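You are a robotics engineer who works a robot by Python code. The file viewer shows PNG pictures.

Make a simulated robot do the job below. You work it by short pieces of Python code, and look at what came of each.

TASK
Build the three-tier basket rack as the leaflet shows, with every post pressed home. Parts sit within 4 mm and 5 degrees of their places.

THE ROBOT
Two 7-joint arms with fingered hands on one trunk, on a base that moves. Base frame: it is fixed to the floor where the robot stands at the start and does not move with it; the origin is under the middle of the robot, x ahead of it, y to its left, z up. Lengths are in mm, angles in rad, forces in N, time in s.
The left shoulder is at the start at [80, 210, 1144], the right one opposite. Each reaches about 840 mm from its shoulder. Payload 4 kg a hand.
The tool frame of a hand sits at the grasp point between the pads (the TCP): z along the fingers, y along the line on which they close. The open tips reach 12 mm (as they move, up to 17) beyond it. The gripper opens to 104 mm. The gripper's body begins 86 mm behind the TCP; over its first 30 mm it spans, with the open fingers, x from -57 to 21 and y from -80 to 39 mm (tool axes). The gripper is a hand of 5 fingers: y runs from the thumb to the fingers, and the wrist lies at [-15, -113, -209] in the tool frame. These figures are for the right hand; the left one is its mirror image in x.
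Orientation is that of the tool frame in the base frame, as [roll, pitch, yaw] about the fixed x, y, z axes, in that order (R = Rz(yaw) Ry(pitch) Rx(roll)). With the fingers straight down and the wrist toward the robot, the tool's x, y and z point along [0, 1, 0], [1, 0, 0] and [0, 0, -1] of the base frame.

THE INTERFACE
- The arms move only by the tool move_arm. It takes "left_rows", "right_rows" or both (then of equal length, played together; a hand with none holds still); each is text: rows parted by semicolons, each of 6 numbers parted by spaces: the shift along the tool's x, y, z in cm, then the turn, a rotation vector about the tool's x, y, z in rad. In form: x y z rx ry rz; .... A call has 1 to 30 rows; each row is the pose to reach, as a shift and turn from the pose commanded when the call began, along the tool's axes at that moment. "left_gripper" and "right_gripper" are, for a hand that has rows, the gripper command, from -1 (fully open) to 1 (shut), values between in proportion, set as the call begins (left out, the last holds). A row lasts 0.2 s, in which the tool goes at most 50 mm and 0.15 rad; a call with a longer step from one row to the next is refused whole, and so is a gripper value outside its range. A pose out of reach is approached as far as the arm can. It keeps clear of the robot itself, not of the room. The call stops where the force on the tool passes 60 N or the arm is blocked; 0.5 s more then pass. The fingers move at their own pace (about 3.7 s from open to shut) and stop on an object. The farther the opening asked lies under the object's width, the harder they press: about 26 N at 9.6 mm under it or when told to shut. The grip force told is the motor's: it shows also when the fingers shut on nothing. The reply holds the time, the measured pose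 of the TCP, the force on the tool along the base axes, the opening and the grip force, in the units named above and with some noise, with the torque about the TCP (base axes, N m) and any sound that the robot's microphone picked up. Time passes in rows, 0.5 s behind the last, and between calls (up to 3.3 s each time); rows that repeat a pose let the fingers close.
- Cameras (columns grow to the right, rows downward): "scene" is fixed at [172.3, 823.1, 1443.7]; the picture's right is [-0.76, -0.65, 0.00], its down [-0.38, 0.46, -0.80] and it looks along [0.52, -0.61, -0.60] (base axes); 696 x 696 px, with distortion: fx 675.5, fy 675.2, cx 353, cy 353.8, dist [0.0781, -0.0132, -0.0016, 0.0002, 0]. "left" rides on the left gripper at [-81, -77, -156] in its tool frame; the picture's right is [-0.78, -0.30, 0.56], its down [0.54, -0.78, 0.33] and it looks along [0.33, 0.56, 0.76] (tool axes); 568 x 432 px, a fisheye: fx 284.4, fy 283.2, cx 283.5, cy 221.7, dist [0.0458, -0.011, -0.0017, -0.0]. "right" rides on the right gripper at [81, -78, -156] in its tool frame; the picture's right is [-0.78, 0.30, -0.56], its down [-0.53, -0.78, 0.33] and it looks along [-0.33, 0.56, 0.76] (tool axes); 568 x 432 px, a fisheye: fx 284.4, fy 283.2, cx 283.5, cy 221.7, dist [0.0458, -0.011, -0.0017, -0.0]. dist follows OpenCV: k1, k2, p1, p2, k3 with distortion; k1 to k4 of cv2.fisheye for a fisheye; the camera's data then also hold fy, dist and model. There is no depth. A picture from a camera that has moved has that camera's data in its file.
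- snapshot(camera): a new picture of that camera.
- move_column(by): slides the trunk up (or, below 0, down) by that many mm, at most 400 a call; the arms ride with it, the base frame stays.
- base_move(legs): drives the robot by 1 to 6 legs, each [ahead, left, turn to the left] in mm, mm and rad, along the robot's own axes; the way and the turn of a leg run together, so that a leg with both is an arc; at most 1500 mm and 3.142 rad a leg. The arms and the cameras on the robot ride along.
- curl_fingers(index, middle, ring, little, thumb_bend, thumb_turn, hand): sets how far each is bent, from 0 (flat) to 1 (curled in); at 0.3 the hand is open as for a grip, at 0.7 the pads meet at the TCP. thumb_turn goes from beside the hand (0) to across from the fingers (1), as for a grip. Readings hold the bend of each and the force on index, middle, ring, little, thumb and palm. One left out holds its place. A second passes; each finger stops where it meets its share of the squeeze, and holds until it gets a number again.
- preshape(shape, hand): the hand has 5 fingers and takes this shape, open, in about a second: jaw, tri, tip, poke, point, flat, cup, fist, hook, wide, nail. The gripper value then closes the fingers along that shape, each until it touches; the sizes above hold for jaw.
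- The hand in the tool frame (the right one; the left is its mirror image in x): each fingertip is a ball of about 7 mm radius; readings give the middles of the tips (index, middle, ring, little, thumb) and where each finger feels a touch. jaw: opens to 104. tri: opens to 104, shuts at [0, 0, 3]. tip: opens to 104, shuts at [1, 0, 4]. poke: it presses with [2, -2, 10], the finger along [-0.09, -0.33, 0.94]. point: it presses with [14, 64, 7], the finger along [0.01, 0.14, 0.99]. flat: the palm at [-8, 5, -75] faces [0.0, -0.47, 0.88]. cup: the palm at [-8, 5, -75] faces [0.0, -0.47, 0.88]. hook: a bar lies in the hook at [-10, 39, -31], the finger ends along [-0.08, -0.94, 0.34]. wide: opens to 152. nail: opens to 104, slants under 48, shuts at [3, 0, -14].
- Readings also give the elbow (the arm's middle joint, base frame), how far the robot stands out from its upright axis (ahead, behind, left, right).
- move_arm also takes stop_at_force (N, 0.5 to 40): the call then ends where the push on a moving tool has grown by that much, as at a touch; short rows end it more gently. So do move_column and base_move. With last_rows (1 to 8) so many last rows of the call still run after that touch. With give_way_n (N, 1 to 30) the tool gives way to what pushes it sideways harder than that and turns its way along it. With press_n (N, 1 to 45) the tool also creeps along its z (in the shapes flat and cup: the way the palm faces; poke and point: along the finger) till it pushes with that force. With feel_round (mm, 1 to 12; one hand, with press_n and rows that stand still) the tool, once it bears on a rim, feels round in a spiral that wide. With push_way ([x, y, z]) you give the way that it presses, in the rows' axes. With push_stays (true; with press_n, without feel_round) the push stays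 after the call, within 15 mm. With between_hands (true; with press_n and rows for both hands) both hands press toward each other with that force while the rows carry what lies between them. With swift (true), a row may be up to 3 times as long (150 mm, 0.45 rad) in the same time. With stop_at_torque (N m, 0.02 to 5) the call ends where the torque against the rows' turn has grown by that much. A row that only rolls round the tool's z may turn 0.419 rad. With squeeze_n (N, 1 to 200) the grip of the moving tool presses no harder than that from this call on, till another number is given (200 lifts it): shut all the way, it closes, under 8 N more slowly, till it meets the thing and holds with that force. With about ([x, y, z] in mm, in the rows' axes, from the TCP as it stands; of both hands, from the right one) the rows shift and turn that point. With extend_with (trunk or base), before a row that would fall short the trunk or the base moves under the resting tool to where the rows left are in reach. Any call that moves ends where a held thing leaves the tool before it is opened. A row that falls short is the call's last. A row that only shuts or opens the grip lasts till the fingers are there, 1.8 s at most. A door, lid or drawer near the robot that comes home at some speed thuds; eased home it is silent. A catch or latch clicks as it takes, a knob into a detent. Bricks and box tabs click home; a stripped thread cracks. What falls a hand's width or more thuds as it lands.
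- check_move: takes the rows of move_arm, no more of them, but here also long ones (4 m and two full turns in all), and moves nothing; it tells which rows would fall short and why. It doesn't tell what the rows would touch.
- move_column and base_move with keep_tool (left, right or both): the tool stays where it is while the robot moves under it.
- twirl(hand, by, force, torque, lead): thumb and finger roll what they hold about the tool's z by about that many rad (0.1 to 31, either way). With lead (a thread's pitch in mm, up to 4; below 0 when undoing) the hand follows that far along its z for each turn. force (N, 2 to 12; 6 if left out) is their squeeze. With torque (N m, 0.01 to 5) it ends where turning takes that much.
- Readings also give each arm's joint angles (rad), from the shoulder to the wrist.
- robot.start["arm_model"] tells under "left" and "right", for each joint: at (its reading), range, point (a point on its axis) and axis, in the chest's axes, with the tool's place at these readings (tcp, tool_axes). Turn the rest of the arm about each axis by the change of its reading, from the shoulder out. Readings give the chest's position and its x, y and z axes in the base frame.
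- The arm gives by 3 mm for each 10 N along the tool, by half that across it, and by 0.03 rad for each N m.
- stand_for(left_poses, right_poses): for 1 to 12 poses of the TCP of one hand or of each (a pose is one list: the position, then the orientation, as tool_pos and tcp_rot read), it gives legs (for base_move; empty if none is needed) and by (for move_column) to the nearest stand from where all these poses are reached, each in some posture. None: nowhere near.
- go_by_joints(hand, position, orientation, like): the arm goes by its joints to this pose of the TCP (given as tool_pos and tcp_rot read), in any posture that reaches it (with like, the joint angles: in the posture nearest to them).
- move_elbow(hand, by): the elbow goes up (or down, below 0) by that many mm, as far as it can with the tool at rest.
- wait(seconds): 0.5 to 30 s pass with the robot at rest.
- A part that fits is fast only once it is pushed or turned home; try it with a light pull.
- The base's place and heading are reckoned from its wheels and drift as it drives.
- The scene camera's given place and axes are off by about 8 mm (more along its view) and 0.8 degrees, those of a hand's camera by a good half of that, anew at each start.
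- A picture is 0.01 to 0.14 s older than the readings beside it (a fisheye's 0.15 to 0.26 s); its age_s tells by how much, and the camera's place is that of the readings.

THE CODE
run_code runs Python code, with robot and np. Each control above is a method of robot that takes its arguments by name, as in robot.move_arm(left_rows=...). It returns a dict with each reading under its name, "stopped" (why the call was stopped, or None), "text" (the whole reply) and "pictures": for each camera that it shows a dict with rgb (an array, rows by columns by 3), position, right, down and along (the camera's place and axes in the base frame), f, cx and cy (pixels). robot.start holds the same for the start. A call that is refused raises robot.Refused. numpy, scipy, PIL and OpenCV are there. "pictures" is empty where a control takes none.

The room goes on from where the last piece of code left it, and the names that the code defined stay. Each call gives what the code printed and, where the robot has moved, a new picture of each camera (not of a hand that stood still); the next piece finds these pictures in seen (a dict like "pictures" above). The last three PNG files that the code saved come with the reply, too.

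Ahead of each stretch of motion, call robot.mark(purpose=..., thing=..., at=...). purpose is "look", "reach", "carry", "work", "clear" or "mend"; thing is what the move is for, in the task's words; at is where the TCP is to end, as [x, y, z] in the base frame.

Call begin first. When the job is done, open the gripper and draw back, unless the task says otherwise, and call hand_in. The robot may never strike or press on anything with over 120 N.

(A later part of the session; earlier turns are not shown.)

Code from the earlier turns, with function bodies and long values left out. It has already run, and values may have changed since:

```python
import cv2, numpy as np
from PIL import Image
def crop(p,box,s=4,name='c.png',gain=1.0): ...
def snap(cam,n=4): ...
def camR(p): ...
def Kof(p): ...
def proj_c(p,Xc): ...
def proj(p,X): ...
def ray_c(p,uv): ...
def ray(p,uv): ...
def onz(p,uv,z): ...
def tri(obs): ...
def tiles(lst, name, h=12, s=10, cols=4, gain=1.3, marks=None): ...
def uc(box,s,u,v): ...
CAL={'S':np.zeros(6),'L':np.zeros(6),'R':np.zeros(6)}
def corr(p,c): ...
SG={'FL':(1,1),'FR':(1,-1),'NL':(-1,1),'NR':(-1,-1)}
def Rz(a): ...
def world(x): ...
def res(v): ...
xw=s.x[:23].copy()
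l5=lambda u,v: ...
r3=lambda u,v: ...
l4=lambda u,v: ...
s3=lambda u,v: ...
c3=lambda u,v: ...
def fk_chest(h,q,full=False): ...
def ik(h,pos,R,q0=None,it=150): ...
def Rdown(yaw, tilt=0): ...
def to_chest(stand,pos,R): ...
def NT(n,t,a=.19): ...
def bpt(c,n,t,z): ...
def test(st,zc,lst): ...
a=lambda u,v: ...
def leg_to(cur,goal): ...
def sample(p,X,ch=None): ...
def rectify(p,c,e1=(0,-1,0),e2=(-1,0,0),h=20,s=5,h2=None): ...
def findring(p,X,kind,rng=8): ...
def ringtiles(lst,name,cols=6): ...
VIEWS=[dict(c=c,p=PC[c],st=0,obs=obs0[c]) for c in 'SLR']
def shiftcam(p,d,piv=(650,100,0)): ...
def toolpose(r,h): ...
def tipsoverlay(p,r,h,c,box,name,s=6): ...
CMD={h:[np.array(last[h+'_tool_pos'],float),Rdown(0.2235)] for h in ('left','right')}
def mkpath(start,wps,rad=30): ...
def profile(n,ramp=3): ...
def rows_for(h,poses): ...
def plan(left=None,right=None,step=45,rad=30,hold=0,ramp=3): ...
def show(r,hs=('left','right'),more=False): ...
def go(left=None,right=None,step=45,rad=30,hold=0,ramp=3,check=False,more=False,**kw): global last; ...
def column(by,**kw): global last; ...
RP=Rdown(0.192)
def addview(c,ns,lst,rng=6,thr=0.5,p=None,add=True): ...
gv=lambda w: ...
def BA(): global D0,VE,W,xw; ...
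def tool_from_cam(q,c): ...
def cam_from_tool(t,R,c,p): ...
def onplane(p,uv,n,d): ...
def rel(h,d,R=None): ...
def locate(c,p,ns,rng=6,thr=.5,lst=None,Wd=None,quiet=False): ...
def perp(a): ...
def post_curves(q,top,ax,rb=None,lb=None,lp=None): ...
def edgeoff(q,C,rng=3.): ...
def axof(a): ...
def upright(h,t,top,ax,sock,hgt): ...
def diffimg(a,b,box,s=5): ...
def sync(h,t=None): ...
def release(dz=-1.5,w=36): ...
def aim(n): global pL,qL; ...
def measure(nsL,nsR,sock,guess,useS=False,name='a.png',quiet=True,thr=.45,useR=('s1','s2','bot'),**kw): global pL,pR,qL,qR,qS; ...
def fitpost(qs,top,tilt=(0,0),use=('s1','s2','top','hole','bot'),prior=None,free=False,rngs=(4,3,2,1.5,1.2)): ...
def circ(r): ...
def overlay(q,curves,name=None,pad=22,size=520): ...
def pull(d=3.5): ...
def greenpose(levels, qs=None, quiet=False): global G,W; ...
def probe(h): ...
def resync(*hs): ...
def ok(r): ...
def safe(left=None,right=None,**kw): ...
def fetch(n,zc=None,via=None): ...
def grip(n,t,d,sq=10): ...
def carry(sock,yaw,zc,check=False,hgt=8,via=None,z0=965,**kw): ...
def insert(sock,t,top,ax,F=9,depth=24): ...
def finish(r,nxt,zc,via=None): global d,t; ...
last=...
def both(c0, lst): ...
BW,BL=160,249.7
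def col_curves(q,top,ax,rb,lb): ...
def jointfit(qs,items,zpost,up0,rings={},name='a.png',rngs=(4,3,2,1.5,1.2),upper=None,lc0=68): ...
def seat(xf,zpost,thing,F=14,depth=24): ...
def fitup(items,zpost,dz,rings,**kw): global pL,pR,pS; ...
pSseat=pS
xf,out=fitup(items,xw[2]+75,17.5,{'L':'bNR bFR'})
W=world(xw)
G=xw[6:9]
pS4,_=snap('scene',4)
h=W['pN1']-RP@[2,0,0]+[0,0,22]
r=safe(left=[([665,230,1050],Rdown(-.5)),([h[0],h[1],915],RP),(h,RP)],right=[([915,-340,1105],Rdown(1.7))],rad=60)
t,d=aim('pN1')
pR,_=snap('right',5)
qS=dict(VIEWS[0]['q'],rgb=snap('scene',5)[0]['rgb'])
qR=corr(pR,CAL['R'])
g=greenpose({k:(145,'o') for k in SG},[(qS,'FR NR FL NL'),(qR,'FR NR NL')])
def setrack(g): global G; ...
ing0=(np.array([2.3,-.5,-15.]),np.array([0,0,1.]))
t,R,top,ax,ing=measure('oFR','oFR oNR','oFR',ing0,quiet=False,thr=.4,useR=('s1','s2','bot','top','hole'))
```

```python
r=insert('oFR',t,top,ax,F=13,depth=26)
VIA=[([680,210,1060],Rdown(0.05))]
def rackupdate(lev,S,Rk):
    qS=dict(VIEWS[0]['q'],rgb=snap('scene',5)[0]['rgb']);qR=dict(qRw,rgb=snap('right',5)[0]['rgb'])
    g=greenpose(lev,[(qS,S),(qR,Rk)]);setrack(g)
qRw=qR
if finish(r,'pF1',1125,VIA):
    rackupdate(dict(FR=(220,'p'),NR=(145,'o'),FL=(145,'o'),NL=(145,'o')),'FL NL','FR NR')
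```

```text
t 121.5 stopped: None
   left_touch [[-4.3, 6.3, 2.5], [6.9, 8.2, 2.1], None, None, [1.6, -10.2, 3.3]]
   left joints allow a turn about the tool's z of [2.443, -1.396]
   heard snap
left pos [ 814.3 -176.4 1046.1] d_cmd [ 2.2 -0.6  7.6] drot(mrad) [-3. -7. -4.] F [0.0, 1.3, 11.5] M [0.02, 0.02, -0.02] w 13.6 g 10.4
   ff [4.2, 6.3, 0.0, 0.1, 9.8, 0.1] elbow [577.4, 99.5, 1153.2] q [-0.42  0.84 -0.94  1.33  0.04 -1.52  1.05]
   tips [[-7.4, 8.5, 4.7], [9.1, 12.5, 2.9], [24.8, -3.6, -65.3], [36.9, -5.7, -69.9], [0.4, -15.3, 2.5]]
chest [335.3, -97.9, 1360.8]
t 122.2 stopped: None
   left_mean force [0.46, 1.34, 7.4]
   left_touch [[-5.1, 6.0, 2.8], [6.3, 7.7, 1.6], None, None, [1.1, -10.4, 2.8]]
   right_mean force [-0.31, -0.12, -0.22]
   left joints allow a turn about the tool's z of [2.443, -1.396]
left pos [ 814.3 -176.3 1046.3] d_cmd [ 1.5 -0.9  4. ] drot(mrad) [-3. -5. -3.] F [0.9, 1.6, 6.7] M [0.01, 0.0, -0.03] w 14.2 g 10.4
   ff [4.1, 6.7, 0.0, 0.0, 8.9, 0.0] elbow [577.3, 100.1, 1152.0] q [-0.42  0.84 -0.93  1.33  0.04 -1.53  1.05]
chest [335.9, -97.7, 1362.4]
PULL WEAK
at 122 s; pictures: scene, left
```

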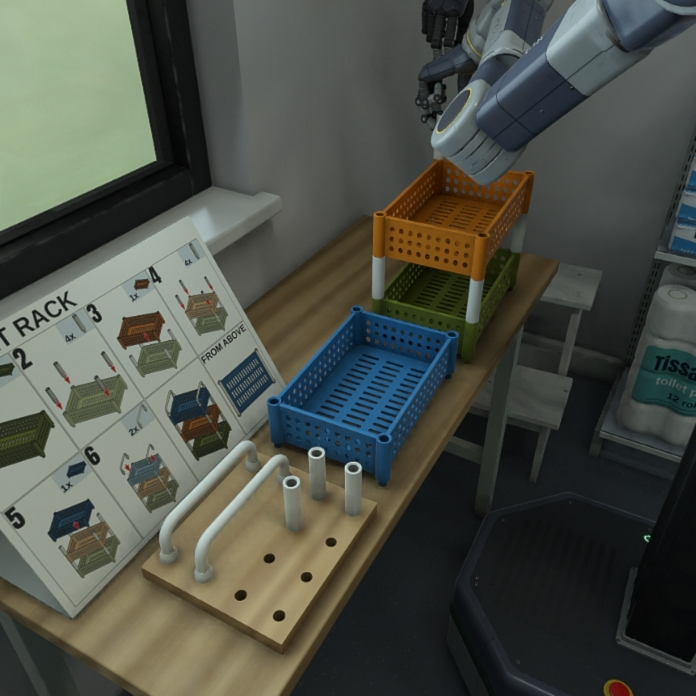

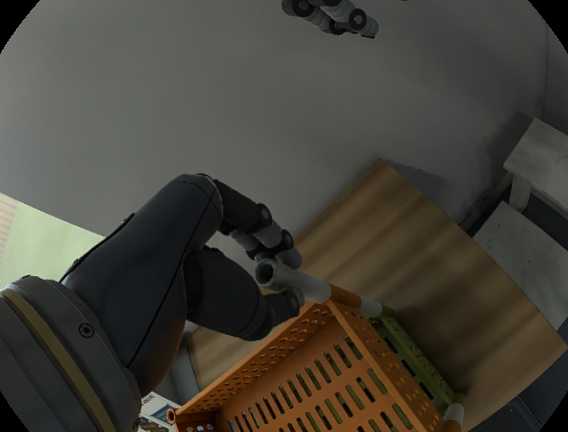

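```python
def pull(d=2.7):
    resync('left');d=d+max(0,last['left_force'][2])/1.9
    r=go(left=[rel('left',[0,0,d])],step=5,ramp=1,hold=2);return r['left_mean force'][2]
if finish(r,'pF1',1125,VIA):
    rackupdate(dict(FR=(220,'p'),NR=(145,'o'),FL=(145,'o'),NL=(145,'o')),'FL NL','FR NR')
```

```text
t 123.7 stopped: None
   left_mean force [0.78, -0.06, -0.91]
   left_touch [[-5.0, 6.0, 3.1], [7.6, 7.5, 3.4], None, None, [1.2, -10.0, 2.9]]
   right_mean force [0.01, -0.2, -0.06]
   left joints allow a turn about the tool's z of [2.443, -1.396]
left pos [ 813.3 -175.7 1048. ] d_cmd [ 0.5 -0.5 -0. ] drot(mrad) [-3.  0. -4.] F [0.4, -1.2, 0.0] M [0.01, -0.02, -0.01] w 14.1 g 7.0
   ff [2.4, 3.9, 0.0, 0.0, 5.2, 0.1] elbow [581.1, 102.3, 1154.7] q [-0.42  0.84 -0.93  1.34  0.04 -1.54  1.05]
chest [336.5, -99.6, 1361.4]
t 124.8 stopped: None
   left_mean force [0.17, 0.0, 0.01]
   right_mean force [0.41, -0.08, -0.1]
   left joints allow a turn about the tool's z of [2.443, -1.396]
left pos [ 812.3 -174.8 1046.1] d_cmd [-0.5  0.4 -0.4] drot(mrad) [-1.  2. -3.] F [0.0, 0.3, 0.5] M [0.01, 0.0, 0.01] w 34.5 g 0.0
   ff [0.0, 0.1, 0.0, 0.0, 0.1, 0.0] elbow [577.4, 99.0, 1154.9] q [-0.41  0.84 -0.93  1.34  0.04 -1.54  1.05]
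chest [336.3, -99.4, 1361.4]
t 130.3 stopped: None
   left joints allow a turn about the tool's z of [2.443, -3.665]
left pos [571.9 456.6 874. ] d_cmd [ 1.6  0.2 -0.2] drot(mrad) [-1.  1.  1.] F [-0.6, 1.3, 0.2] M [0.02, 0.0, 0.01] w 31.2 g 0.0
   ff [0.0, 0.0, 0.0, 0.0, 0.1, 0.1] elbow [349.2, 167.0, 1066.4] q [ 1.46  0.21 -0.48  1.38  0.67 -1.25 -1.12]
chest [335.7, -97.1, 1362.3]
post [1.   0.25 0.  ] 0.7177363038063049 move [  0.07   0.53 -34.99]
t 131.1 stopped: None
   left joints allow a turn about the tool's z of [2.269, -3.665]
left pos [570.8 457.2 837.7] d_cmd [ 0.8  0.3 -1.4] drot(mrad) [-1.  1. -1.] F [0.2, 0.1, 0.0] M [-0.04, 0.01, -0.01] w 31.2 g 0.1
   ff [0.1, 0.0, 0.2, 0.1, 0.0, 0.0] elbow [349.2, 167.0, 1066.4] q [ 1.45  0.21 -0.47  1.26  0.69 -1.16 -1.19]
chest [335.8, -96.8, 1362.3]
t 132.8 stopped: None
   left_mean force [0.03, -0.17, 0.07]
   left_touch [[-5.0, 8.6, 4.0], [6.1, 10.3, 3.8], None, None, [0.4, -8.5, 2.3]]
   right_mean force [-0.05, 0.05, 0.13]
   left joints allow a turn about the tool's z of [2.269, -3.665]
left pos [570.9 457.4 838.5] d_cmd [ 0.9  0.5 -0.6] drot(mrad) [-1.  0.  1.] F [-0.6, 0.0, 1.1] M [-0.01, 0.0, -0.02] w 12.1 g 7.3
   ff [3.1, 3.3, 0.0, 0.0, 5.7, 0.0] elbow [349.2, 167.0, 1066.4] q [ 1.45  0.2  -0.47  1.27  0.69 -1.16 -1.19]
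   tips [[-8.4, 12.7, 2.9], [8.3, 13.9, 4.1], [25.2, -6.7, -58.7], [35.0, -7.3, -64.7], [-0.1, -13.4, 3.8]]
chest [335.7, -97.1, 1362.3]
FL [-1.   -0.25] 0.55 | NL [ 0.75 -0.5 ] 0.69 | 
FR [-1.5  0.5] 0.83 | NR [-1.25 -0.25] 0.72 | 
shift [-0.79 -0.14 -3.17] res [-0.2 -0.2  0.5  0.4 -0.2  0.4  0.3 -0.1 -0.1 -0.  -0.1]
at 133 s; pictures: scene, left, c.png
```

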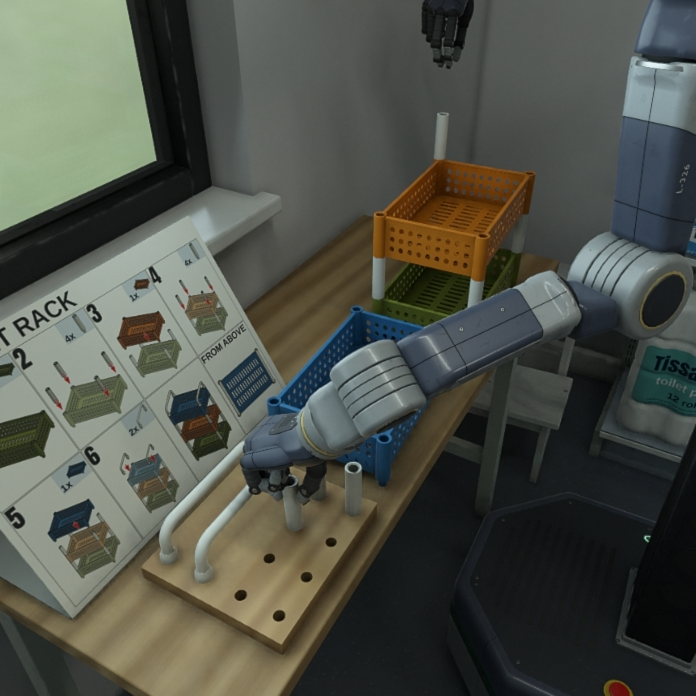

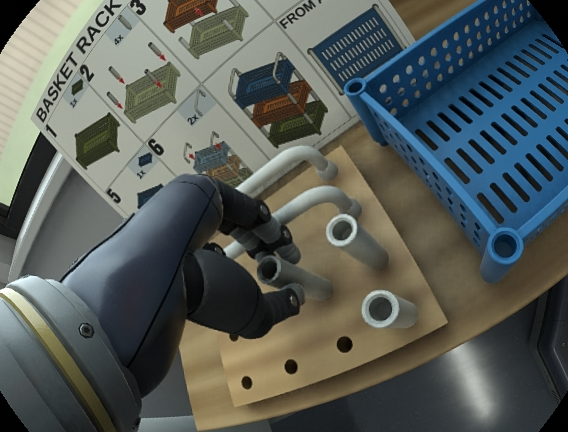

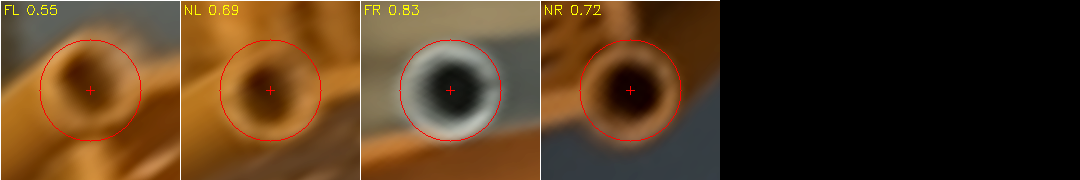

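```python
carry('oNR',-0.7,1100,via=[([680,200,1100],Rdown(-.5))],hgt=11)
_=measure('oNR','','oNR',ing0,quiet=False)
t,R,top,ax,ing=measure('oNR','oNR','oNR',ing0,quiet=False,thr=.4)
```

```text
t 138.6 stopped: None
   left_touch [[-5.4, 8.4, 3.8], [6.6, 10.1, 3.4], None, None, [1.5, -8.6, 2.7]]
   left joints allow a turn about the tool's z of [3.491, -0.873]
left pos [ 654.9 -214.  1071.8] d_cmd [-0.5 -0.6 -0.3] drot(mrad) [-3.  1.  1.] F [-0.7, 0.5, -0.4] M [-0.01, -0.04, 0.01] w 11.8 g 9.9
   ff [4.4, 5.3, 0.0, 0.1, 8.5, 0.1] elbow [547.8, 125.3, 1123.5] q [-0.31  0.69 -1.07  1.81  0.28 -1.55  0.61]
   tips [[-9.1, 11.5, 3.3], [8.8, 13.1, 4.3], [24.9, -3.6, -65.4], [37.9, -5.2, -70.8], [-0.1, -13.4, 3.8]]
chest [336.0, -98.3, 1360.9]
L oNR [3. 2.] 0.51 | 
  fix [ 2.3 -0.4 -0.1  0.6  2.5 -0.7] res [ 0.3 -0.1]
tool [ 653.74 -214.99 1070.83] top [ 658.05 -213.99 1083.96] ax% [ -5.73   1.74 -99.82] in tool [  3.5    2.66 -13.14] [-2.   -5.57 99.82] sd [0.21 0.07 0.26] [0.42 0.17] prior [-0.01  0.13  0.  ]
tip - socket [-3.97 -0.8   8.98] gap 23.0
L oNR [3. 2.] 0.51 | 
  fix [ 2.3 -0.4 -0.1  0.6  2.5 -0.7] res [ 0.3 -0.1]
R oNR [2. 0.] 0.64 | 
  fix [-0.4 -0.3 -0.5  1.2 -1.4 -0. ] res [-0.2 -0.2]
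tool [ 653.74 -214.99 1070.83] top [ 657.8  -214.04 1084.26] ax% [ -5.24   1.88 -99.84] in tool [  3.29   2.51 -13.44] [-1.57 -5.28 99.85] sd [0.18 0.07 0.21] [0.35 0.16] prior [ 0.17  0.16 -0.01]
tip - socket [-3.77 -0.74  9.26] gap 23.2
at 139 s; pictures: scene, left, a.png
```

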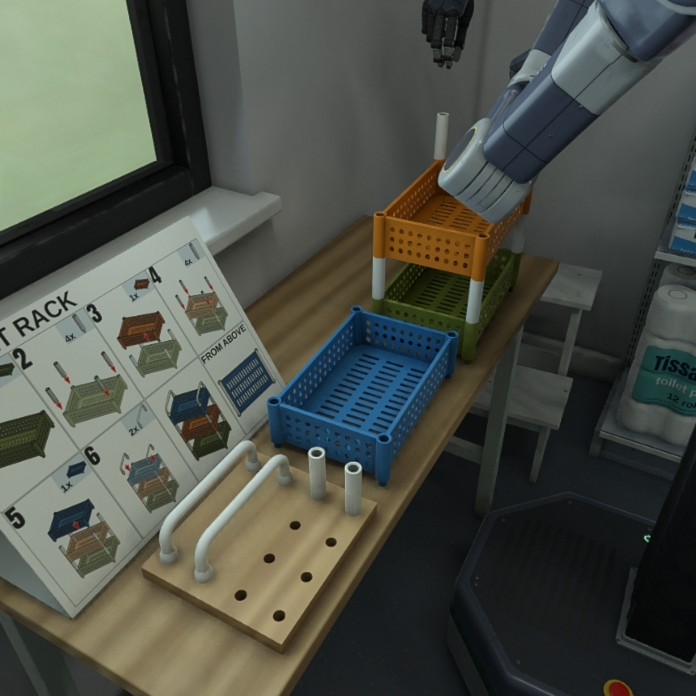

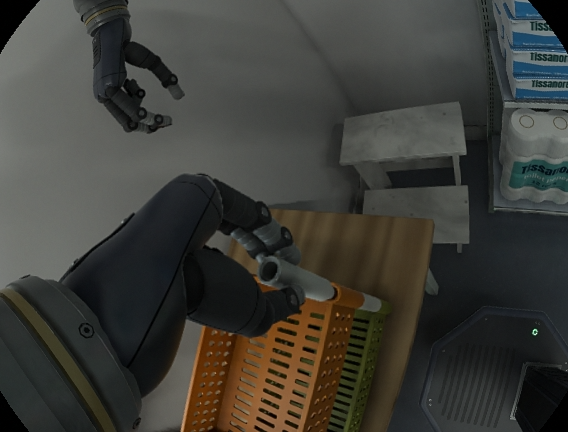

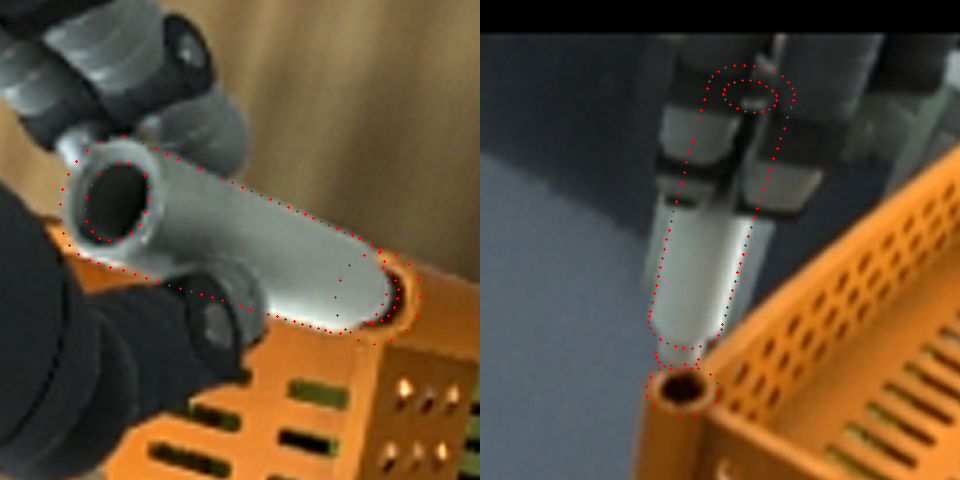

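```python
r=insert('oNR',t,top+[.4,.2,0],ax,F=10,depth=26)
if finish(r,'pN0',1125,[([690,170,1075],Rdown(-.5))]):
    rackupdate(dict(FR=(220,'p'),NR=(220,'p'),FL=(145,'o'),NL=(145,'o')),'FL NL','FR NR')
```

```text
t 141.4 stopped: stopped in row 10 (left hand): the force on the tool changed by as much as was asked; the commanded pose now lies on the row's line, as far along as the tool got
   left_touch [[-5.0, 9.1, 4.4], [6.9, 9.1, 3.0], None, None, [1.4, -8.3, 3.7]]
   left joints allow a turn about the tool's z of [3.665, -1.047]
   heard snap
   stopped in row 10 (left hand) the force on the tool changed by as much as was asked; the commanded pose now lies on the row's line, as far along as the tool got
left pos [ 654.5 -211.  1046.3] d_cmd [-0.5  0.7  6.6] drot(mrad) [-5.  1.  2.] F [0.3, -0.9, 1.5] M [-0.03, 0.02, 0.0] w 13.5 g 10.3
   ff [4.3, 5.8, 0.1, 0.0, 8.4, 0.1] elbow [521.1, 138.1, 1110.3] q [-0.25  0.58 -1.14  1.82  0.16 -1.45  0.6 ]
   tips [[-7.4, 11.5, 4.4], [9.7, 13.4, 3.4], [24.9, -3.6, -65.4], [37.9, -5.2, -70.8], [-0.4, -13.9, 1.6]]
chest [336.0, -98.7, 1360.9]
t 142.9 stopped: None
   left_mean force [0.17, 0.21, -1.18]
   left_touch [[-4.6, 8.4, 3.4], [6.9, 8.9, 3.1], None, None, [1.2, -9.6, 3.1]]
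   right_mean force [-0.19, -0.05, -0.09]
   left joints allow a turn about the tool's z of [3.665, -1.047]
left pos [ 654.  -210.6 1050.6] d_cmd [-1.1  1.3  1.5] drot(mrad) [-2.  3.  2.] F [0.7, 0.8, -1.1] M [0.01, 0.01, -0.01] w 13.0 g 10.4
   ff [3.2, 5.2, 0.1, 0.0, 8.0, 0.0] elbow [525.0, 137.0, 1105.7] q [-0.26  0.59 -1.14  1.83  0.16 -1.46  0.6 ]
chest [336.2, -98.2, 1360.9]
t 144.0 stopped: None
   left_mean force [-0.19, -0.58, 0.02]
   right_mean force [-0.14, 0.22, 0.06]
   left joints allow a turn about the tool's z of [3.665, -1.047]
left pos [ 654.7 -211.9 1049. ] d_cmd [-0.4 -0.   1.4] drot(mrad) [-3.  2.  1.] F [0.7, 0.8, -0.4] M [0.02, -0.01, -0.02] w 33.2 g 0.0
   ff [0.0, 0.0, 0.1, 0.0, 0.0, 0.0] elbow [522.1, 140.2, 1107.1] q [-0.25  0.58 -1.14  1.83  0.16 -1.45  0.6 ]
chest [336.0, -98.3, 1360.9]
t 148.6 stopped: None
   left joints allow a turn about the tool's z of [2.967, -1.92]
left pos [531.7 394.1 874.1] d_cmd [ 0.5 -0.3 -0.1] drot(mrad) [-5.  3.  3.] F [-0.4, -0.5, 0.3] M [0.0, 0.02, 0.02] w 30.8 g 0.1
   ff [0.1, 0.0, 0.0, 0.0, 0.1, 0.0] elbow [361.5, 89.2, 1060.6] q [ 1.48 -0.04 -0.31  1.61  0.6  -1.35 -1.26]
chest [335.6, -96.8, 1361.1]
post [0.5 0.  0. ] 0.7011839747428894 move [  0.49  -0.08 -36.33]
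t 149.9 stopped: None
   left joints allow a turn about the tool's z of [2.618, -1.92]
left pos [532.  394.5 837.8] d_cmd [-0.1  0.1 -0.1] drot(mrad) [-3.  3.  3.] F [-0.5, -0.5, 0.6] M [0.02, -0.02, -0.03] w 30.8 g 0.2
   ff [0.0, 0.0, 0.1, 0.0, 0.1, 0.1] elbow [361.5, 89.2, 1060.6] q [ 1.47 -0.04 -0.3   1.5   0.62 -1.25 -1.34]
chest [335.4, -96.8, 1361.1]
t 152.4 stopped: None
   left_mean force [-0.06, -0.07, 0.2]
   left_touch [[-4.9, 7.4, 3.4], [5.8, 7.2, 2.6], None, None, [0.9, -9.7, 2.1]]
   right_mean force [0.02, -0.26, -0.15]
   left joints allow a turn about the tool's z of [2.618, -1.92]
left pos [532.4 394.6 838.5] d_cmd [0.3 0.2 0.6] drot(mrad) [-3.  3.  3.] F [0.1, -0.4, 0.4] M [0.02, -0.03, -0.01] w 11.6 g 7.4
   ff [3.5, 2.1, 0.0, 0.1, 6.5, 0.0] elbow [361.5, 89.2, 1060.6] q [ 1.47 -0.04 -0.3   1.5   0.62 -1.25 -1.33]
   tips [[-9.2, 11.1, 4.8], [8.2, 12.3, 2.4], [25.4, -5.5, -64.5], [35.8, -7.1, -68.7], [-1.0, -14.8, 2.1]]
chest [335.4, -96.8, 1361.1]
FL [-0.5 -0.5] 0.57 | NL [0.75 0.  ] 0.7 | 
FR [-1.75  0.25] 0.82 | NR [-2.25  0.75] 0.82 | 
shift [-1.    0.21 -6.75] res [-0.3 -0.   0.3  0.4 -0.3  0.2  0.2  0.1 -0.1  0.  -0.1]
at 152 s; pictures: scene, left, c.png
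```

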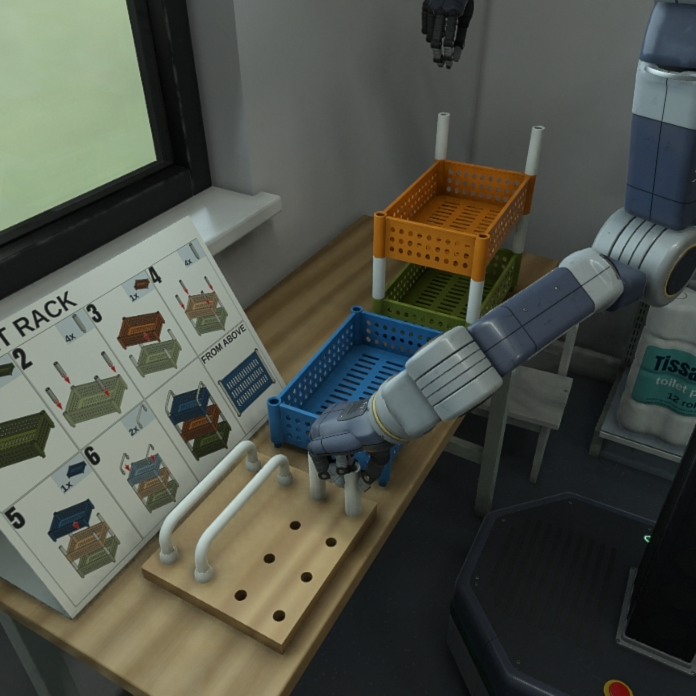

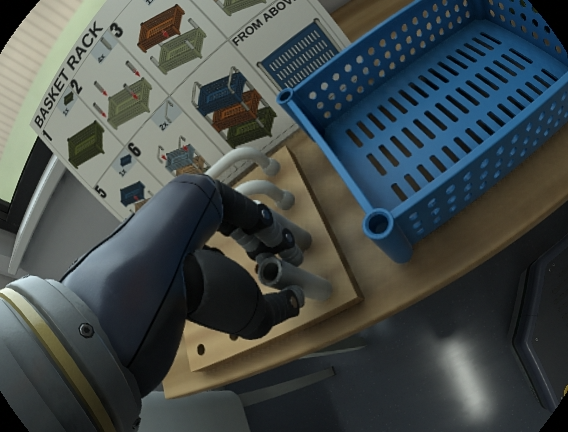

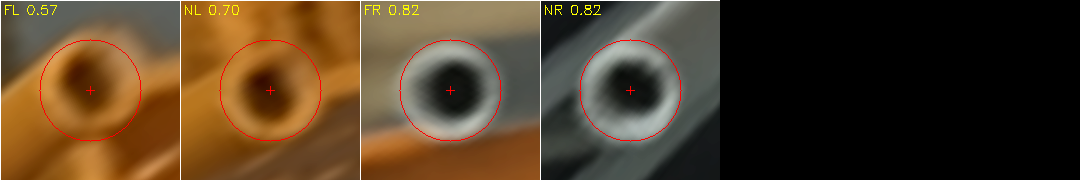

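```python
carry('oFL',0.0,1105,via=[([690,200,1090],Rdown(0.05))],hgt=12)
_=measure('oFL','','oFL',ing0,quiet=False)
t,R,top,ax,ing=measure('oFL','','oFL',ing0,useS=True,quiet=False,thr=.4)
```

```text
t 156.1 stopped: None
   left_touch [[-5.4, 8.0, 4.2], [5.8, 8.2, 3.7], None, None, [0.9, -10.2, 3.0]]
   left joints allow a turn about the tool's z of [3.84, -0.698]
left pos [ 754.2   65.5 1072.9] d_cmd [ 1.2 -1.  -0.2] drot(mrad) [1. 1. 0.] F [-0.8, -0.1, -0.2] M [0.03, -0.01, 0.01] w 11.0 g 10.1
   ff [6.2, 4.1, 0.1, 0.1, 8.7, 0.0] elbow [453.4, 219.0, 1088.3] q [ 0.45  0.47 -1.01  2.01  0.15 -1.65  0.47]
   tips [[-9.3, 10.3, 3.8], [8.2, 12.3, 2.4], [25.6, -3.9, -64.6], [37.2, -5.0, -70.8], [-1.0, -14.8, 2.1]]
chest [336.1, -97.1, 1361.5]
L oFL [-0.5   1.75] 0.56 | 
  fix [ 0.8 -0.7  0.1  1.2  1.2 -0.5] res [ 0.2 -0.2]
tool [ 752.52   62.94 1072.86] top [ 753.76   65.68 1086.1 ] ax% [ -3.64   1.06 -99.93] in tool [  2.73   1.2  -13.25] [ 1.08 -3.39 99.94] sd [0.15 0.16 0.27] [0.3  0.29] prior [-0.35  0.27  0.02]
tip - socket [-2.54 -2.15 11.02] gap 25.0
L oFL [-0.5   1.75] 0.56 | 
  fix [ 0.8 -0.7  0.1  1.2  1.2 -0.5] res [ 0.2 -0.2]
tool [ 752.52   62.94 1072.86] top [ 753.53   65.41 1086.45] ax% [ -1.97   2.68 -99.94] in tool [  2.47   0.98 -13.6 ] [ 2.7  -1.71 99.95] sd [0.13 0.14 0.22] [0.26 0.27] prior [-0.39  0.27  0.01]
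tip - socket [-1.27 -0.97 11.36] gap 25.3
at 156 s; pictures: scene, left, a.png
```

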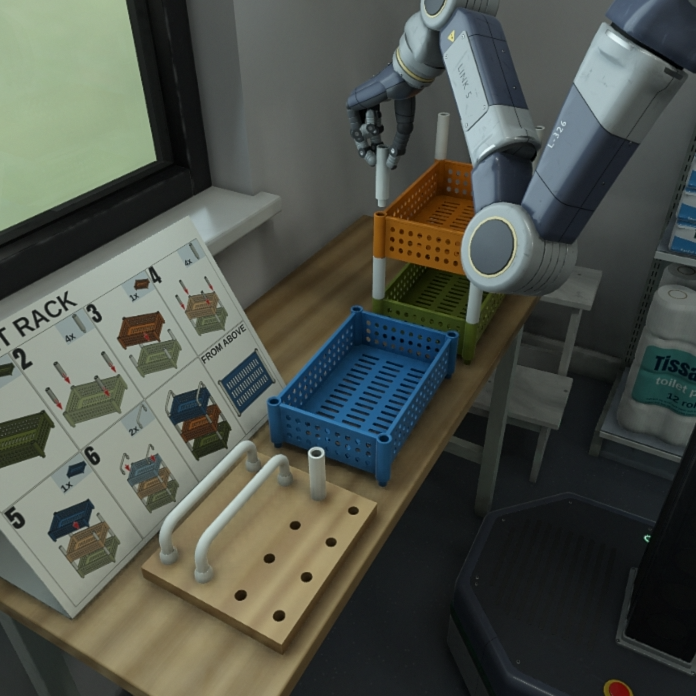

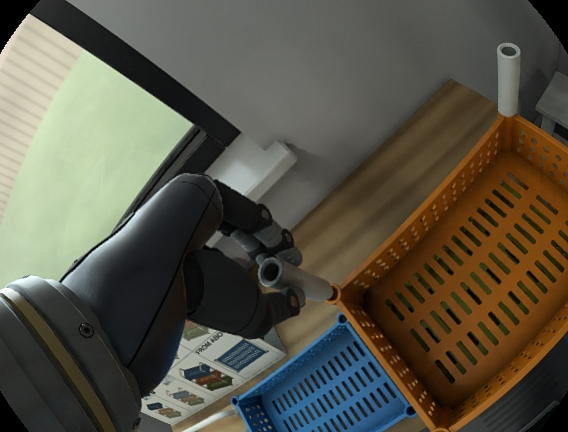

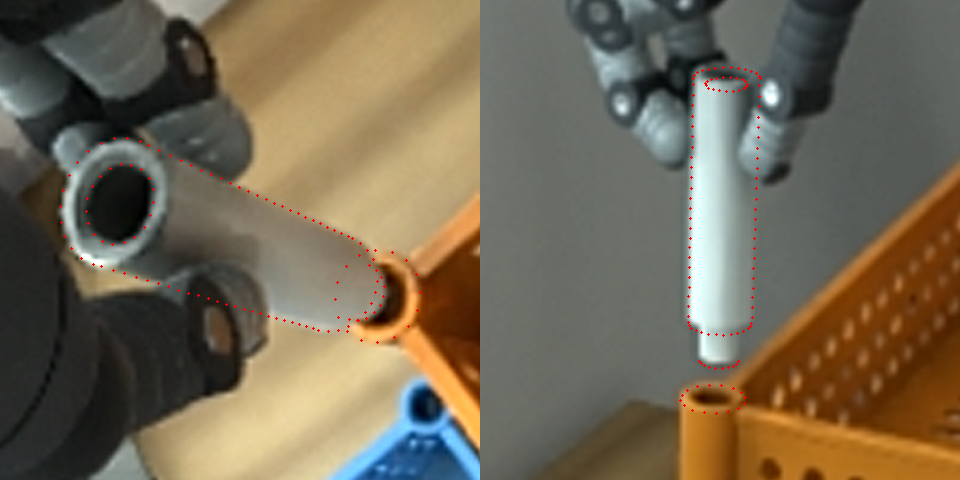

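```python
r=insert('oFL',t,top+[.3,.3,0.5],ax,F=10,depth=26)
if finish(r,'pF0',1115,[([670,240,1050],Rdown(.1))]):
    rackupdate(dict(FR=(220,'p'),NR=(220,'p'),FL=(220,'p'),NL=(145,'o')),'FL NL','FR NR')
    resync('left');p=CMD['left'][0];h=W['oNL']
    for yaw in (-1.0,-1.25):
        go(left=[([p[0],p[1],965],RP),([630,190,1100],Rdown(yaw+.3)),([h[0],h[1],1105],Rdown(yaw)),([h[0],h[1],1038],Rdown(yaw))],check=True)
```

```text
t 158.5 stopped: stopped in row 9 (left hand): the force on the tool changed by as much as was asked; the commanded pose now lies on the row's line, as far along as the tool got
   left_touch [[-5.2, 8.5, 3.8], [5.8, 8.1, 3.2], None, None, [1.6, -9.5, 2.1]]
   left joints allow a turn about the tool's z of [3.84, -0.873]
   heard snap
   stopped in row 9 (left hand) the force on the tool changed by as much as was asked; the commanded pose now lies on the row's line, as far along as the tool got
left pos [ 753.    68.7 1046.7] d_cmd [-0.5 -0.2  8.7] drot(mrad) [-4. -5.  2.] F [-0.3, -2.0, 3.9] M [0.01, 0.03, -0.02] w 11.5 g 9.8
   ff [6.5, 4.1, 0.1, 0.0, 9.9, 0.0] elbow [415.7, 198.5, 1074.5] q [ 0.54  0.34 -1.04  2.    0.1  -1.51  0.38]
   tips [[-9.3, 10.3, 3.8], [8.2, 12.3, 2.4], [25.6, -3.9, -64.6], [37.2, -5.0, -70.8], [-1.0, -14.8, 2.1]]
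chest [335.5, -98.5, 1362.4]
t 159.3 stopped: None
   left_mean force [-0.07, -0.43, -1.66]
   left_touch [[-5.2, 9.1, 4.3], [5.8, 8.1, 3.2], None, None, [0.9, -10.4, 3.1]]
   right_mean force [-0.23, -0.35, -0.43]
   left joints allow a turn about the tool's z of [3.84, -0.873]
left pos [ 754.6   68.6 1051.1] d_cmd [ 1.5 -0.8  0.2] drot(mrad) [-2. -2.  1.] F [-0.7, -0.4, -2.1] M [0.04, 0.0, 0.0] w 11.3 g 9.4
   ff [6.5, 4.1, 0.1, 0.1, 8.8, 0.0] elbow [421.8, 201.6, 1078.1] q [ 0.53  0.35 -1.03  2.    0.1  -1.53  0.39]
chest [336.4, -97.5, 1362.3]
t 160.3 stopped: None
   left_mean force [0.11, 0.31, -0.28]
   right_mean force [-0.04, 0.07, -0.35]
   left joints allow a turn about the tool's z of [3.84, -0.873]
left pos [ 753.5   68.4 1048.8] d_cmd [ 0.4 -1.  -0.6] drot(mrad) [-2. -2.  1.] F [0.2, -0.5, -0.7] M [0.01, -0.01, 0.0] w 31.8 g 0.1
   ff [0.0, 0.0, 0.1, 0.0, 0.0, 0.1] elbow [419.6, 198.6, 1074.1] q [ 0.53  0.35 -1.03  2.    0.1  -1.52  0.39]
chest [336.2, -97.4, 1362.4]
t 163.7 stopped: None
   left joints allow a turn about the tool's z of [2.793, -2.793]
left pos [579.7 405.1 873.5] d_cmd [-0.7  1.2 -0.7] drot(mrad) [0. 5. 1.] F [0.4, -0.8, 0.0] M [0.01, 0.01, 0.02] w 30.7 g 0.1
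   ff [0.0, 0.0, 0.0, 0.0, 0.0, 0.0] elbow [353.0, 114.7, 1061.9] q [ 1.35  0.03 -0.37  1.55  0.58 -1.25 -1.1 ]
chest [335.4, -97.1, 1363.8]
post [0.5  0.25 0.  ] 0.7909000515937805 move [  0.65   0.81 -35.34]
t 164.5 stopped: None
   left joints allow a turn about the tool's z of [2.618, -3.491]
left pos [582.6 406.2 839.3] d_cmd [1.3 2.  0.6] drot(mrad) [2. 5. 1.] F [-0.6, -0.3, -0.3] M [0.0, 0.0, 0.01] w 30.7 g 0.1
   ff [0.0, 0.0, 0.0, 0.1, 0.0, 0.0] elbow [356.5, 115.7, 1062.3] q [ 1.34  0.04 -0.36  1.43  0.6  -1.15 -1.16]
chest [335.4, -96.8, 1363.8]
t 166.2 stopped: None
   left_mean force [0.05, -0.04, 0.12]
   left_touch [[-5.4, 8.6, 4.7], [4.5, 9.4, 3.4], None, None, [0.4, -9.1, 3.0]]
   right_mean force [-0.19, 0.15, 0.13]
   left joints allow a turn about the tool's z of [2.618, -3.491]
left pos [582.6 405.9 839.7] d_cmd [1.3 1.7 1. ] drot(mrad) [2. 5. 1.] F [-0.1, -0.7, 0.1] M [0.0, -0.01, 0.02] w 12.4 g 7.9
   ff [3.3, 2.7, 0.0, 0.0, 5.9, 0.0] elbow [356.5, 115.7, 1062.3] q [ 1.34  0.04 -0.36  1.43  0.6  -1.15 -1.16]
   tips [[-9.0, 11.4, 4.1], [8.6, 13.3, 4.2], [24.1, -7.3, -59.3], [35.9, -7.3, -66.5], [-0.2, -14.6, 3.4]]
chest [335.4, -97.0, 1363.8]
FL [ 2.25 -0.25] 0.68 | NL [1.75 0.  ] 0.71 | 
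FR [0.5  1.75] 0.82 | NR [0.  1.5] 0.84 | 
shift [ 0.81  1.07 -2.66] res [ 0.2  0.4 -0.1  0.4 -0.4  0.2  0.2  0.2  0.1  0.1 -0.1]
18 every row is in reach
left fingertips at the last pose, as now bent (base frame): [[597.0, 19.0, 1034.0], [613.0, 27.0, 1034.0], [616.0, 52.0, 1098.0], [625.0, 58.0, 1104.0], [590.0, 45.0, 1035.0]]
19 every row is in reach
left fingertips at the last pose, as now bent (base frame): [[593.0, 19.0, 1034.0], [611.0, 23.0, 1034.0], [620.0, 47.0, 1098.0], [630.0, 51.0, 1104.0], [594.0, 47.0, 1035.0]]
at 166 s; pictures: scene, left, c.png
```

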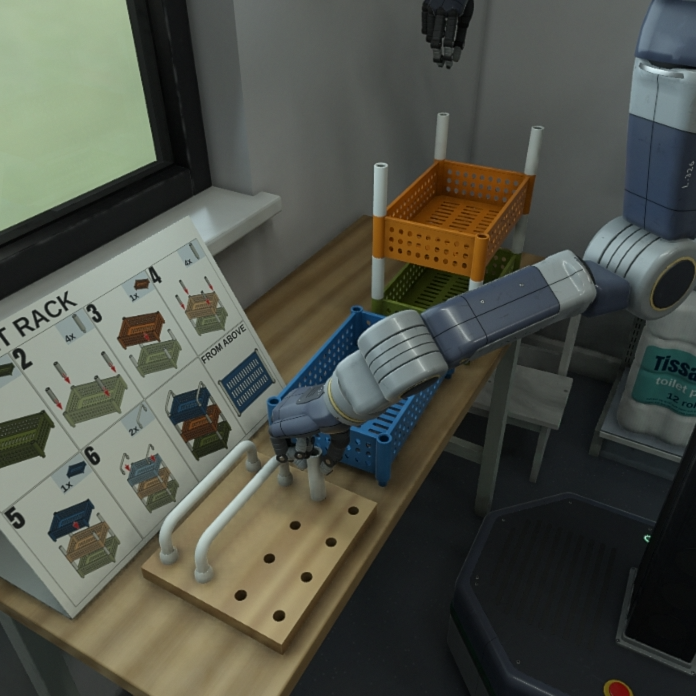

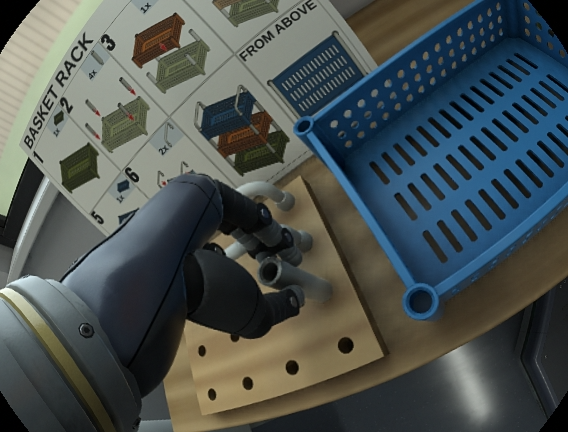

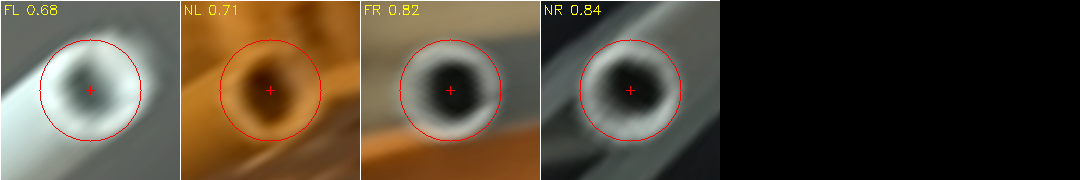

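```python
carry('oNL',-1.1,1105,via=[([630,190,1100],Rdown(-.8))],hgt=12)
_=measure('oNL','','oNL',ing0,quiet=False,useS=True,name='b.png')
t,R,top,ax,ing=measure('oNL','','oNL',ing0,quiet=False,thr=.4)
```

```text
t 170.3 stopped: None
   left_touch [[-5.4, 7.0, 4.3], [6.1, 9.9, 3.3], None, None, [1.3, -9.2, 2.7]]
   left joints allow a turn about the tool's z of [3.665, -1.571]
left pos [ 598.    32.1 1072. ] d_cmd [ 1.6 -0.1 -1.1] drot(mrad) [-2.  0.  5.] F [0.0, 0.5, -0.8] M [-0.01, 0.01, -0.03] w 11.3 g 10.4
   ff [4.7, 3.4, 0.1, 0.0, 8.8, 0.0] elbow [352.9, 234.9, 1083.7] q [ 1.27  0.38 -1.58  2.3   0.89 -1.7  -0.53]
   tips [[-9.2, 10.6, 4.9], [8.3, 14.0, 2.5], [25.2, -3.2, -66.4], [36.5, -5.9, -71.1], [-0.2, -14.6, 3.4]]
chest [335.4, -97.3, 1363.7]
L oNL [ 2.5 -0.5] 0.54 | 
  fix [ 1.4  0.3 -0.3 -0.5  2.  -0.4] res [0.3 0.1]
tool [ 595.5    31.49 1071.58] top [ 599.54   31.73 1084.44] ax% [ -1.38   3.46 -99.93] in tool [  3.69   1.65 -12.86] [ 0.48 -3.92 99.92] sd [0.17 0.08 0.21] [0.3 0.2] prior [0.42 0.28 0.  ]
tip - socket [-0.12  1.59  9.36] gap 23.3
L oNL [ 2.5 -0.5] 0.53 | 
  fix [ 1.4  0.3 -0.3 -0.5  2.  -0.4] res [0.3 0.1]
tool [ 595.5    31.49 1071.58] top [ 599.81   31.68 1084.04] ax% [ -1.23   3.47 -99.93] in tool [  3.9    1.82 -12.46] [ 0.61 -3.86 99.92] sd [0.2  0.09 0.27] [0.34 0.2 ] prior [0.13 0.34 0.01]
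tip - socket [0.27 1.55 8.95] gap 22.9
at 170 s; pictures: scene, left, b.png, a.png
```

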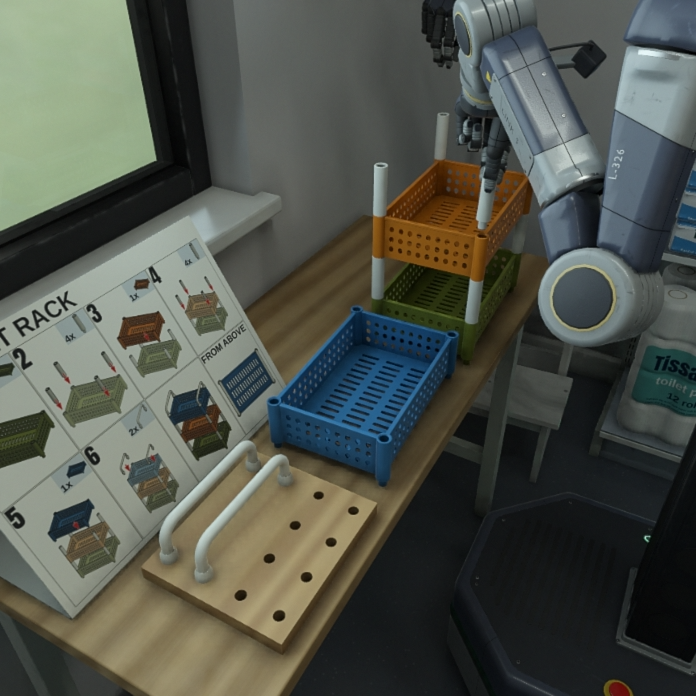

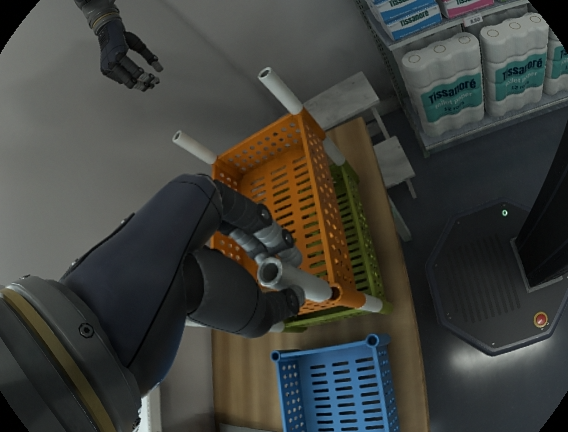

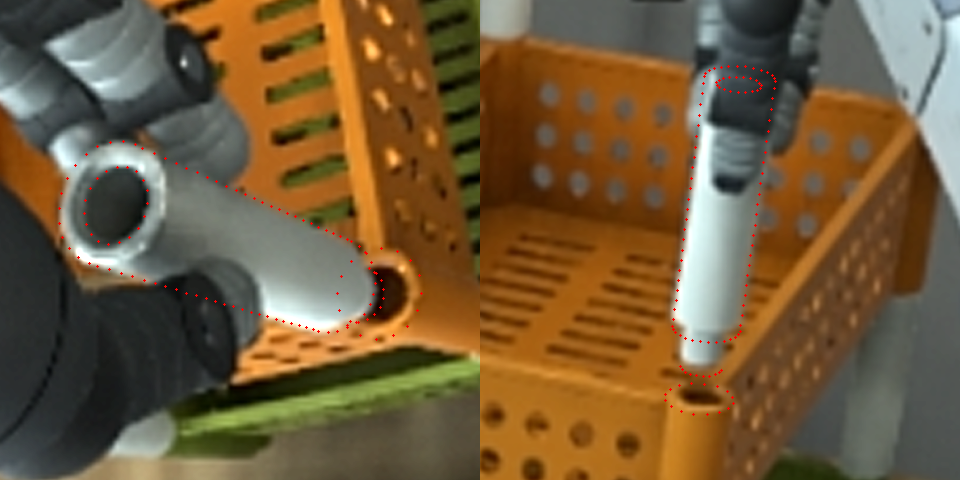

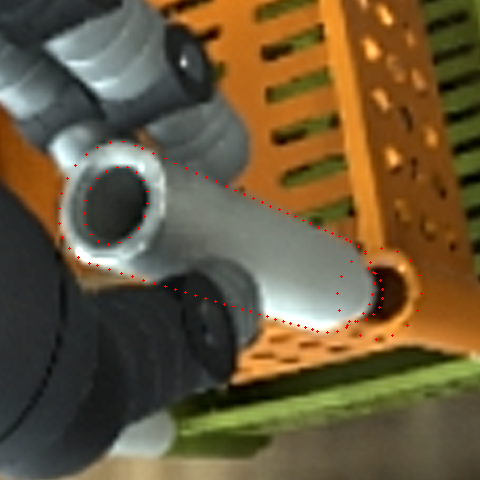

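```python
r=insert('oNL',t,top+[-.6,.1,1.5],ax,F=10,depth=26)
print(finish(r,None,0))
B=xw[3:6]
def test(st,zc,lst):
    out=[]
    for h,p,yaw in lst:
        q,e,er,mg=ik(h,*to_chest((*st,zc),p,Rdown(yaw)))
        el=Rz(st[2])@fk_chest(h,q,True)[2][3]+[st[0],st[1],zc]
        out.append('%4.2f(n%d t%d z%d,%.1f)'%(mg,*(Rz(-.19)@el),q[3]) if e<1 and er<.01 else ' x%3d'%e)
    print(zc,' '.join(out))
for n,t_,a in [(200,-50,.1),(190,-10,0.05),(200,-50,.2)]:
    st=(*NT(n,t_),a);print(n,t_,np.array(st))
    for zc in (1362,):
        test(st,zc,[('left',bpt(B,80,70,825),.24),('right',bpt(B,-80,-70,825),.24),('left',bpt(B,80,70,1160),.24),('right',bpt(B,-80,-70,1160),.24),('left',bpt(G,80,70,1115),.24),('right',bpt(G,-80,-70,1115),.24),('right',bpt(G,-80,-70,1160),.24)])
        test(st,zc,[('left',[612,500,830],.19),('left',[662,510,830],.19),('left',bpt(G,0,125,1190),.24-1.57),('left',bpt(G,0,-125,1220),.24-1.57),('left',bpt(G,0,-125,1185),.24-1.57)])
```

```text
t 172.7 stopped: stopped in row 9 (left hand): the force on the tool changed by as much as was asked; the commanded pose now lies on the row's line, as far along as the tool got
   left_touch [[-5.5, 6.9, 3.7], [6.2, 8.9, 4.5], None, None, [1.4, -9.4, 2.6]]
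   left joints allow a turn about the tool's z of [3.665, -1.745]
   heard snap
   stopped in row 9 (left hand) the force on the tool changed by as much as was asked; the commanded pose now lies on the row's line, as far along as the tool got
left pos [ 595.1   32.7 1048.2] d_cmd [-0.8 -0.5  8.6] drot(mrad) [ 3. -2.  4.] F [0.4, 0.2, 3.8] M [-0.05, 0.03, 0.02] w 11.0 g 9.9
   ff [5.9, 4.3, 0.0, 0.0, 9.0, 0.1] elbow [319.0, 242.0, 1088.6] q [ 1.56  0.41 -1.88  2.26  0.89 -1.55 -0.63]
   tips [[-9.2, 10.6, 4.9], [8.6, 12.9, 3.8], [25.2, -3.2, -66.4], [36.5, -5.9, -71.1], [-0.6, -14.2, 2.9]]
chest [335.2, -97.4, 1363.6]
t 173.4 stopped: None
   left_mean force [0.6, -0.44, -1.71]
   left_touch [[-4.8, 7.3, 3.5], [6.2, 8.8, 3.9], None, None, [0.7, -8.5, 2.6]]
   right_mean force [-0.21, -0.12, 0.05]
   left joints allow a turn about the tool's z of [3.665, -1.571]
left pos [ 596.1   33.  1051.4] d_cmd [0.2 0.1 0.6] drot(mrad) [ 3. -2.  3.] F [0.7, -0.9, -0.9] M [0.02, 0.02, 0.03] w 10.6 g 10.7
   ff [5.7, 4.1, 0.0, 0.1, 7.6, 0.0] elbow [319.8, 241.7, 1086.5] q [ 1.54  0.4  -1.85  2.27  0.89 -1.57 -0.62]
chest [335.8, -97.5, 1363.6]
t 174.5 stopped: None
   left_mean force [-0.47, 0.13, -0.48]
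   right_mean force [0.13, -0.05, 0.04]
   left joints allow a turn about the tool's z of [3.665, -1.571]
left pos [ 596.1   32.  1049.8] d_cmd [ 0.2 -0.9  0.5] drot(mrad) [ 3. -2.  3.] F [-0.5, 0.1, 0.4] M [0.02, -0.01, 0.01] w 31.9 g 0.0
   ff [0.0, 0.0, 0.0, 0.0, 0.0, 0.1] elbow [319.0, 240.5, 1088.1] q [ 1.55  0.4  -1.86  2.27  0.89 -1.56 -0.63]
chest [335.5, -97.4, 1363.7]
True
200 -50 [205.84 -11.33   0.1 ]
1362 0.99(n346 t224 z1075,1.2) 0.75(n285 t-215 z1067,1.1) 0.62(n450 t396 z1285,1.8) 0.35(n279 t-46 z1160,1.7) 0.47(n586 t173 z1288,1.4) 0.36(n395 t-13 z1279,2.2) 0.35(n406 t-6 z1362,2.2)
1362 0.75(n331 t227 z1074,1.1) 0.81(n363 t270 z1095,0.9) 0.68(n554 t288 z1296,1.5) 0.69(n574 t42 z1323,0.8) 0.75(n572 t46 z1302,0.8)
190 -10 [188.47  26.06   0.05]
1362 1.03(n353 t255 z1075,1.2) 0.77(n260 t-189 z1064,1.2) 0.60(n473 t419 z1298,1.8) 0.37(n271 t-8 z1162,1.8) 0.46(n585 t173 z1283,1.3) 0.46(n423 t-3 z1298,2.1) 0.45(n430 t0 z1370,2.1)
1362 0.76(n323 t239 z1068,1.2) 0.79(n355 t285 z1085,1.0) 0.69(n567 t294 z1294,1.5) 0.52(n556 t37 z1333,0.6) 0.55(n556 t42 z1313,0.6)
200 -50 [205.84 -11.33   0.2 ]
1362 1.06(n352 t245 z1085,1.1) 0.77(n293 t-223 z1063,1.2) 0.62(n446 t393 z1284,1.7) 0.34(n273 t-35 z1164,1.8) 0.50(n564 t167 z1279,1.3) 0.29(n421 t-3 z1301,2.3) 0.28(n429 t-1 z1373,2.3)
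1362 0.80(n314 t259 z1081,1.0) 0.78(n356 t293 z1106,0.8) 0.67(n541 t282 z1297,1.4) 0.56(n547 t32 z1333,0.6) 0.58(n546 t36 z1312,0.6)
at 174 s; pictures: scene, left
```

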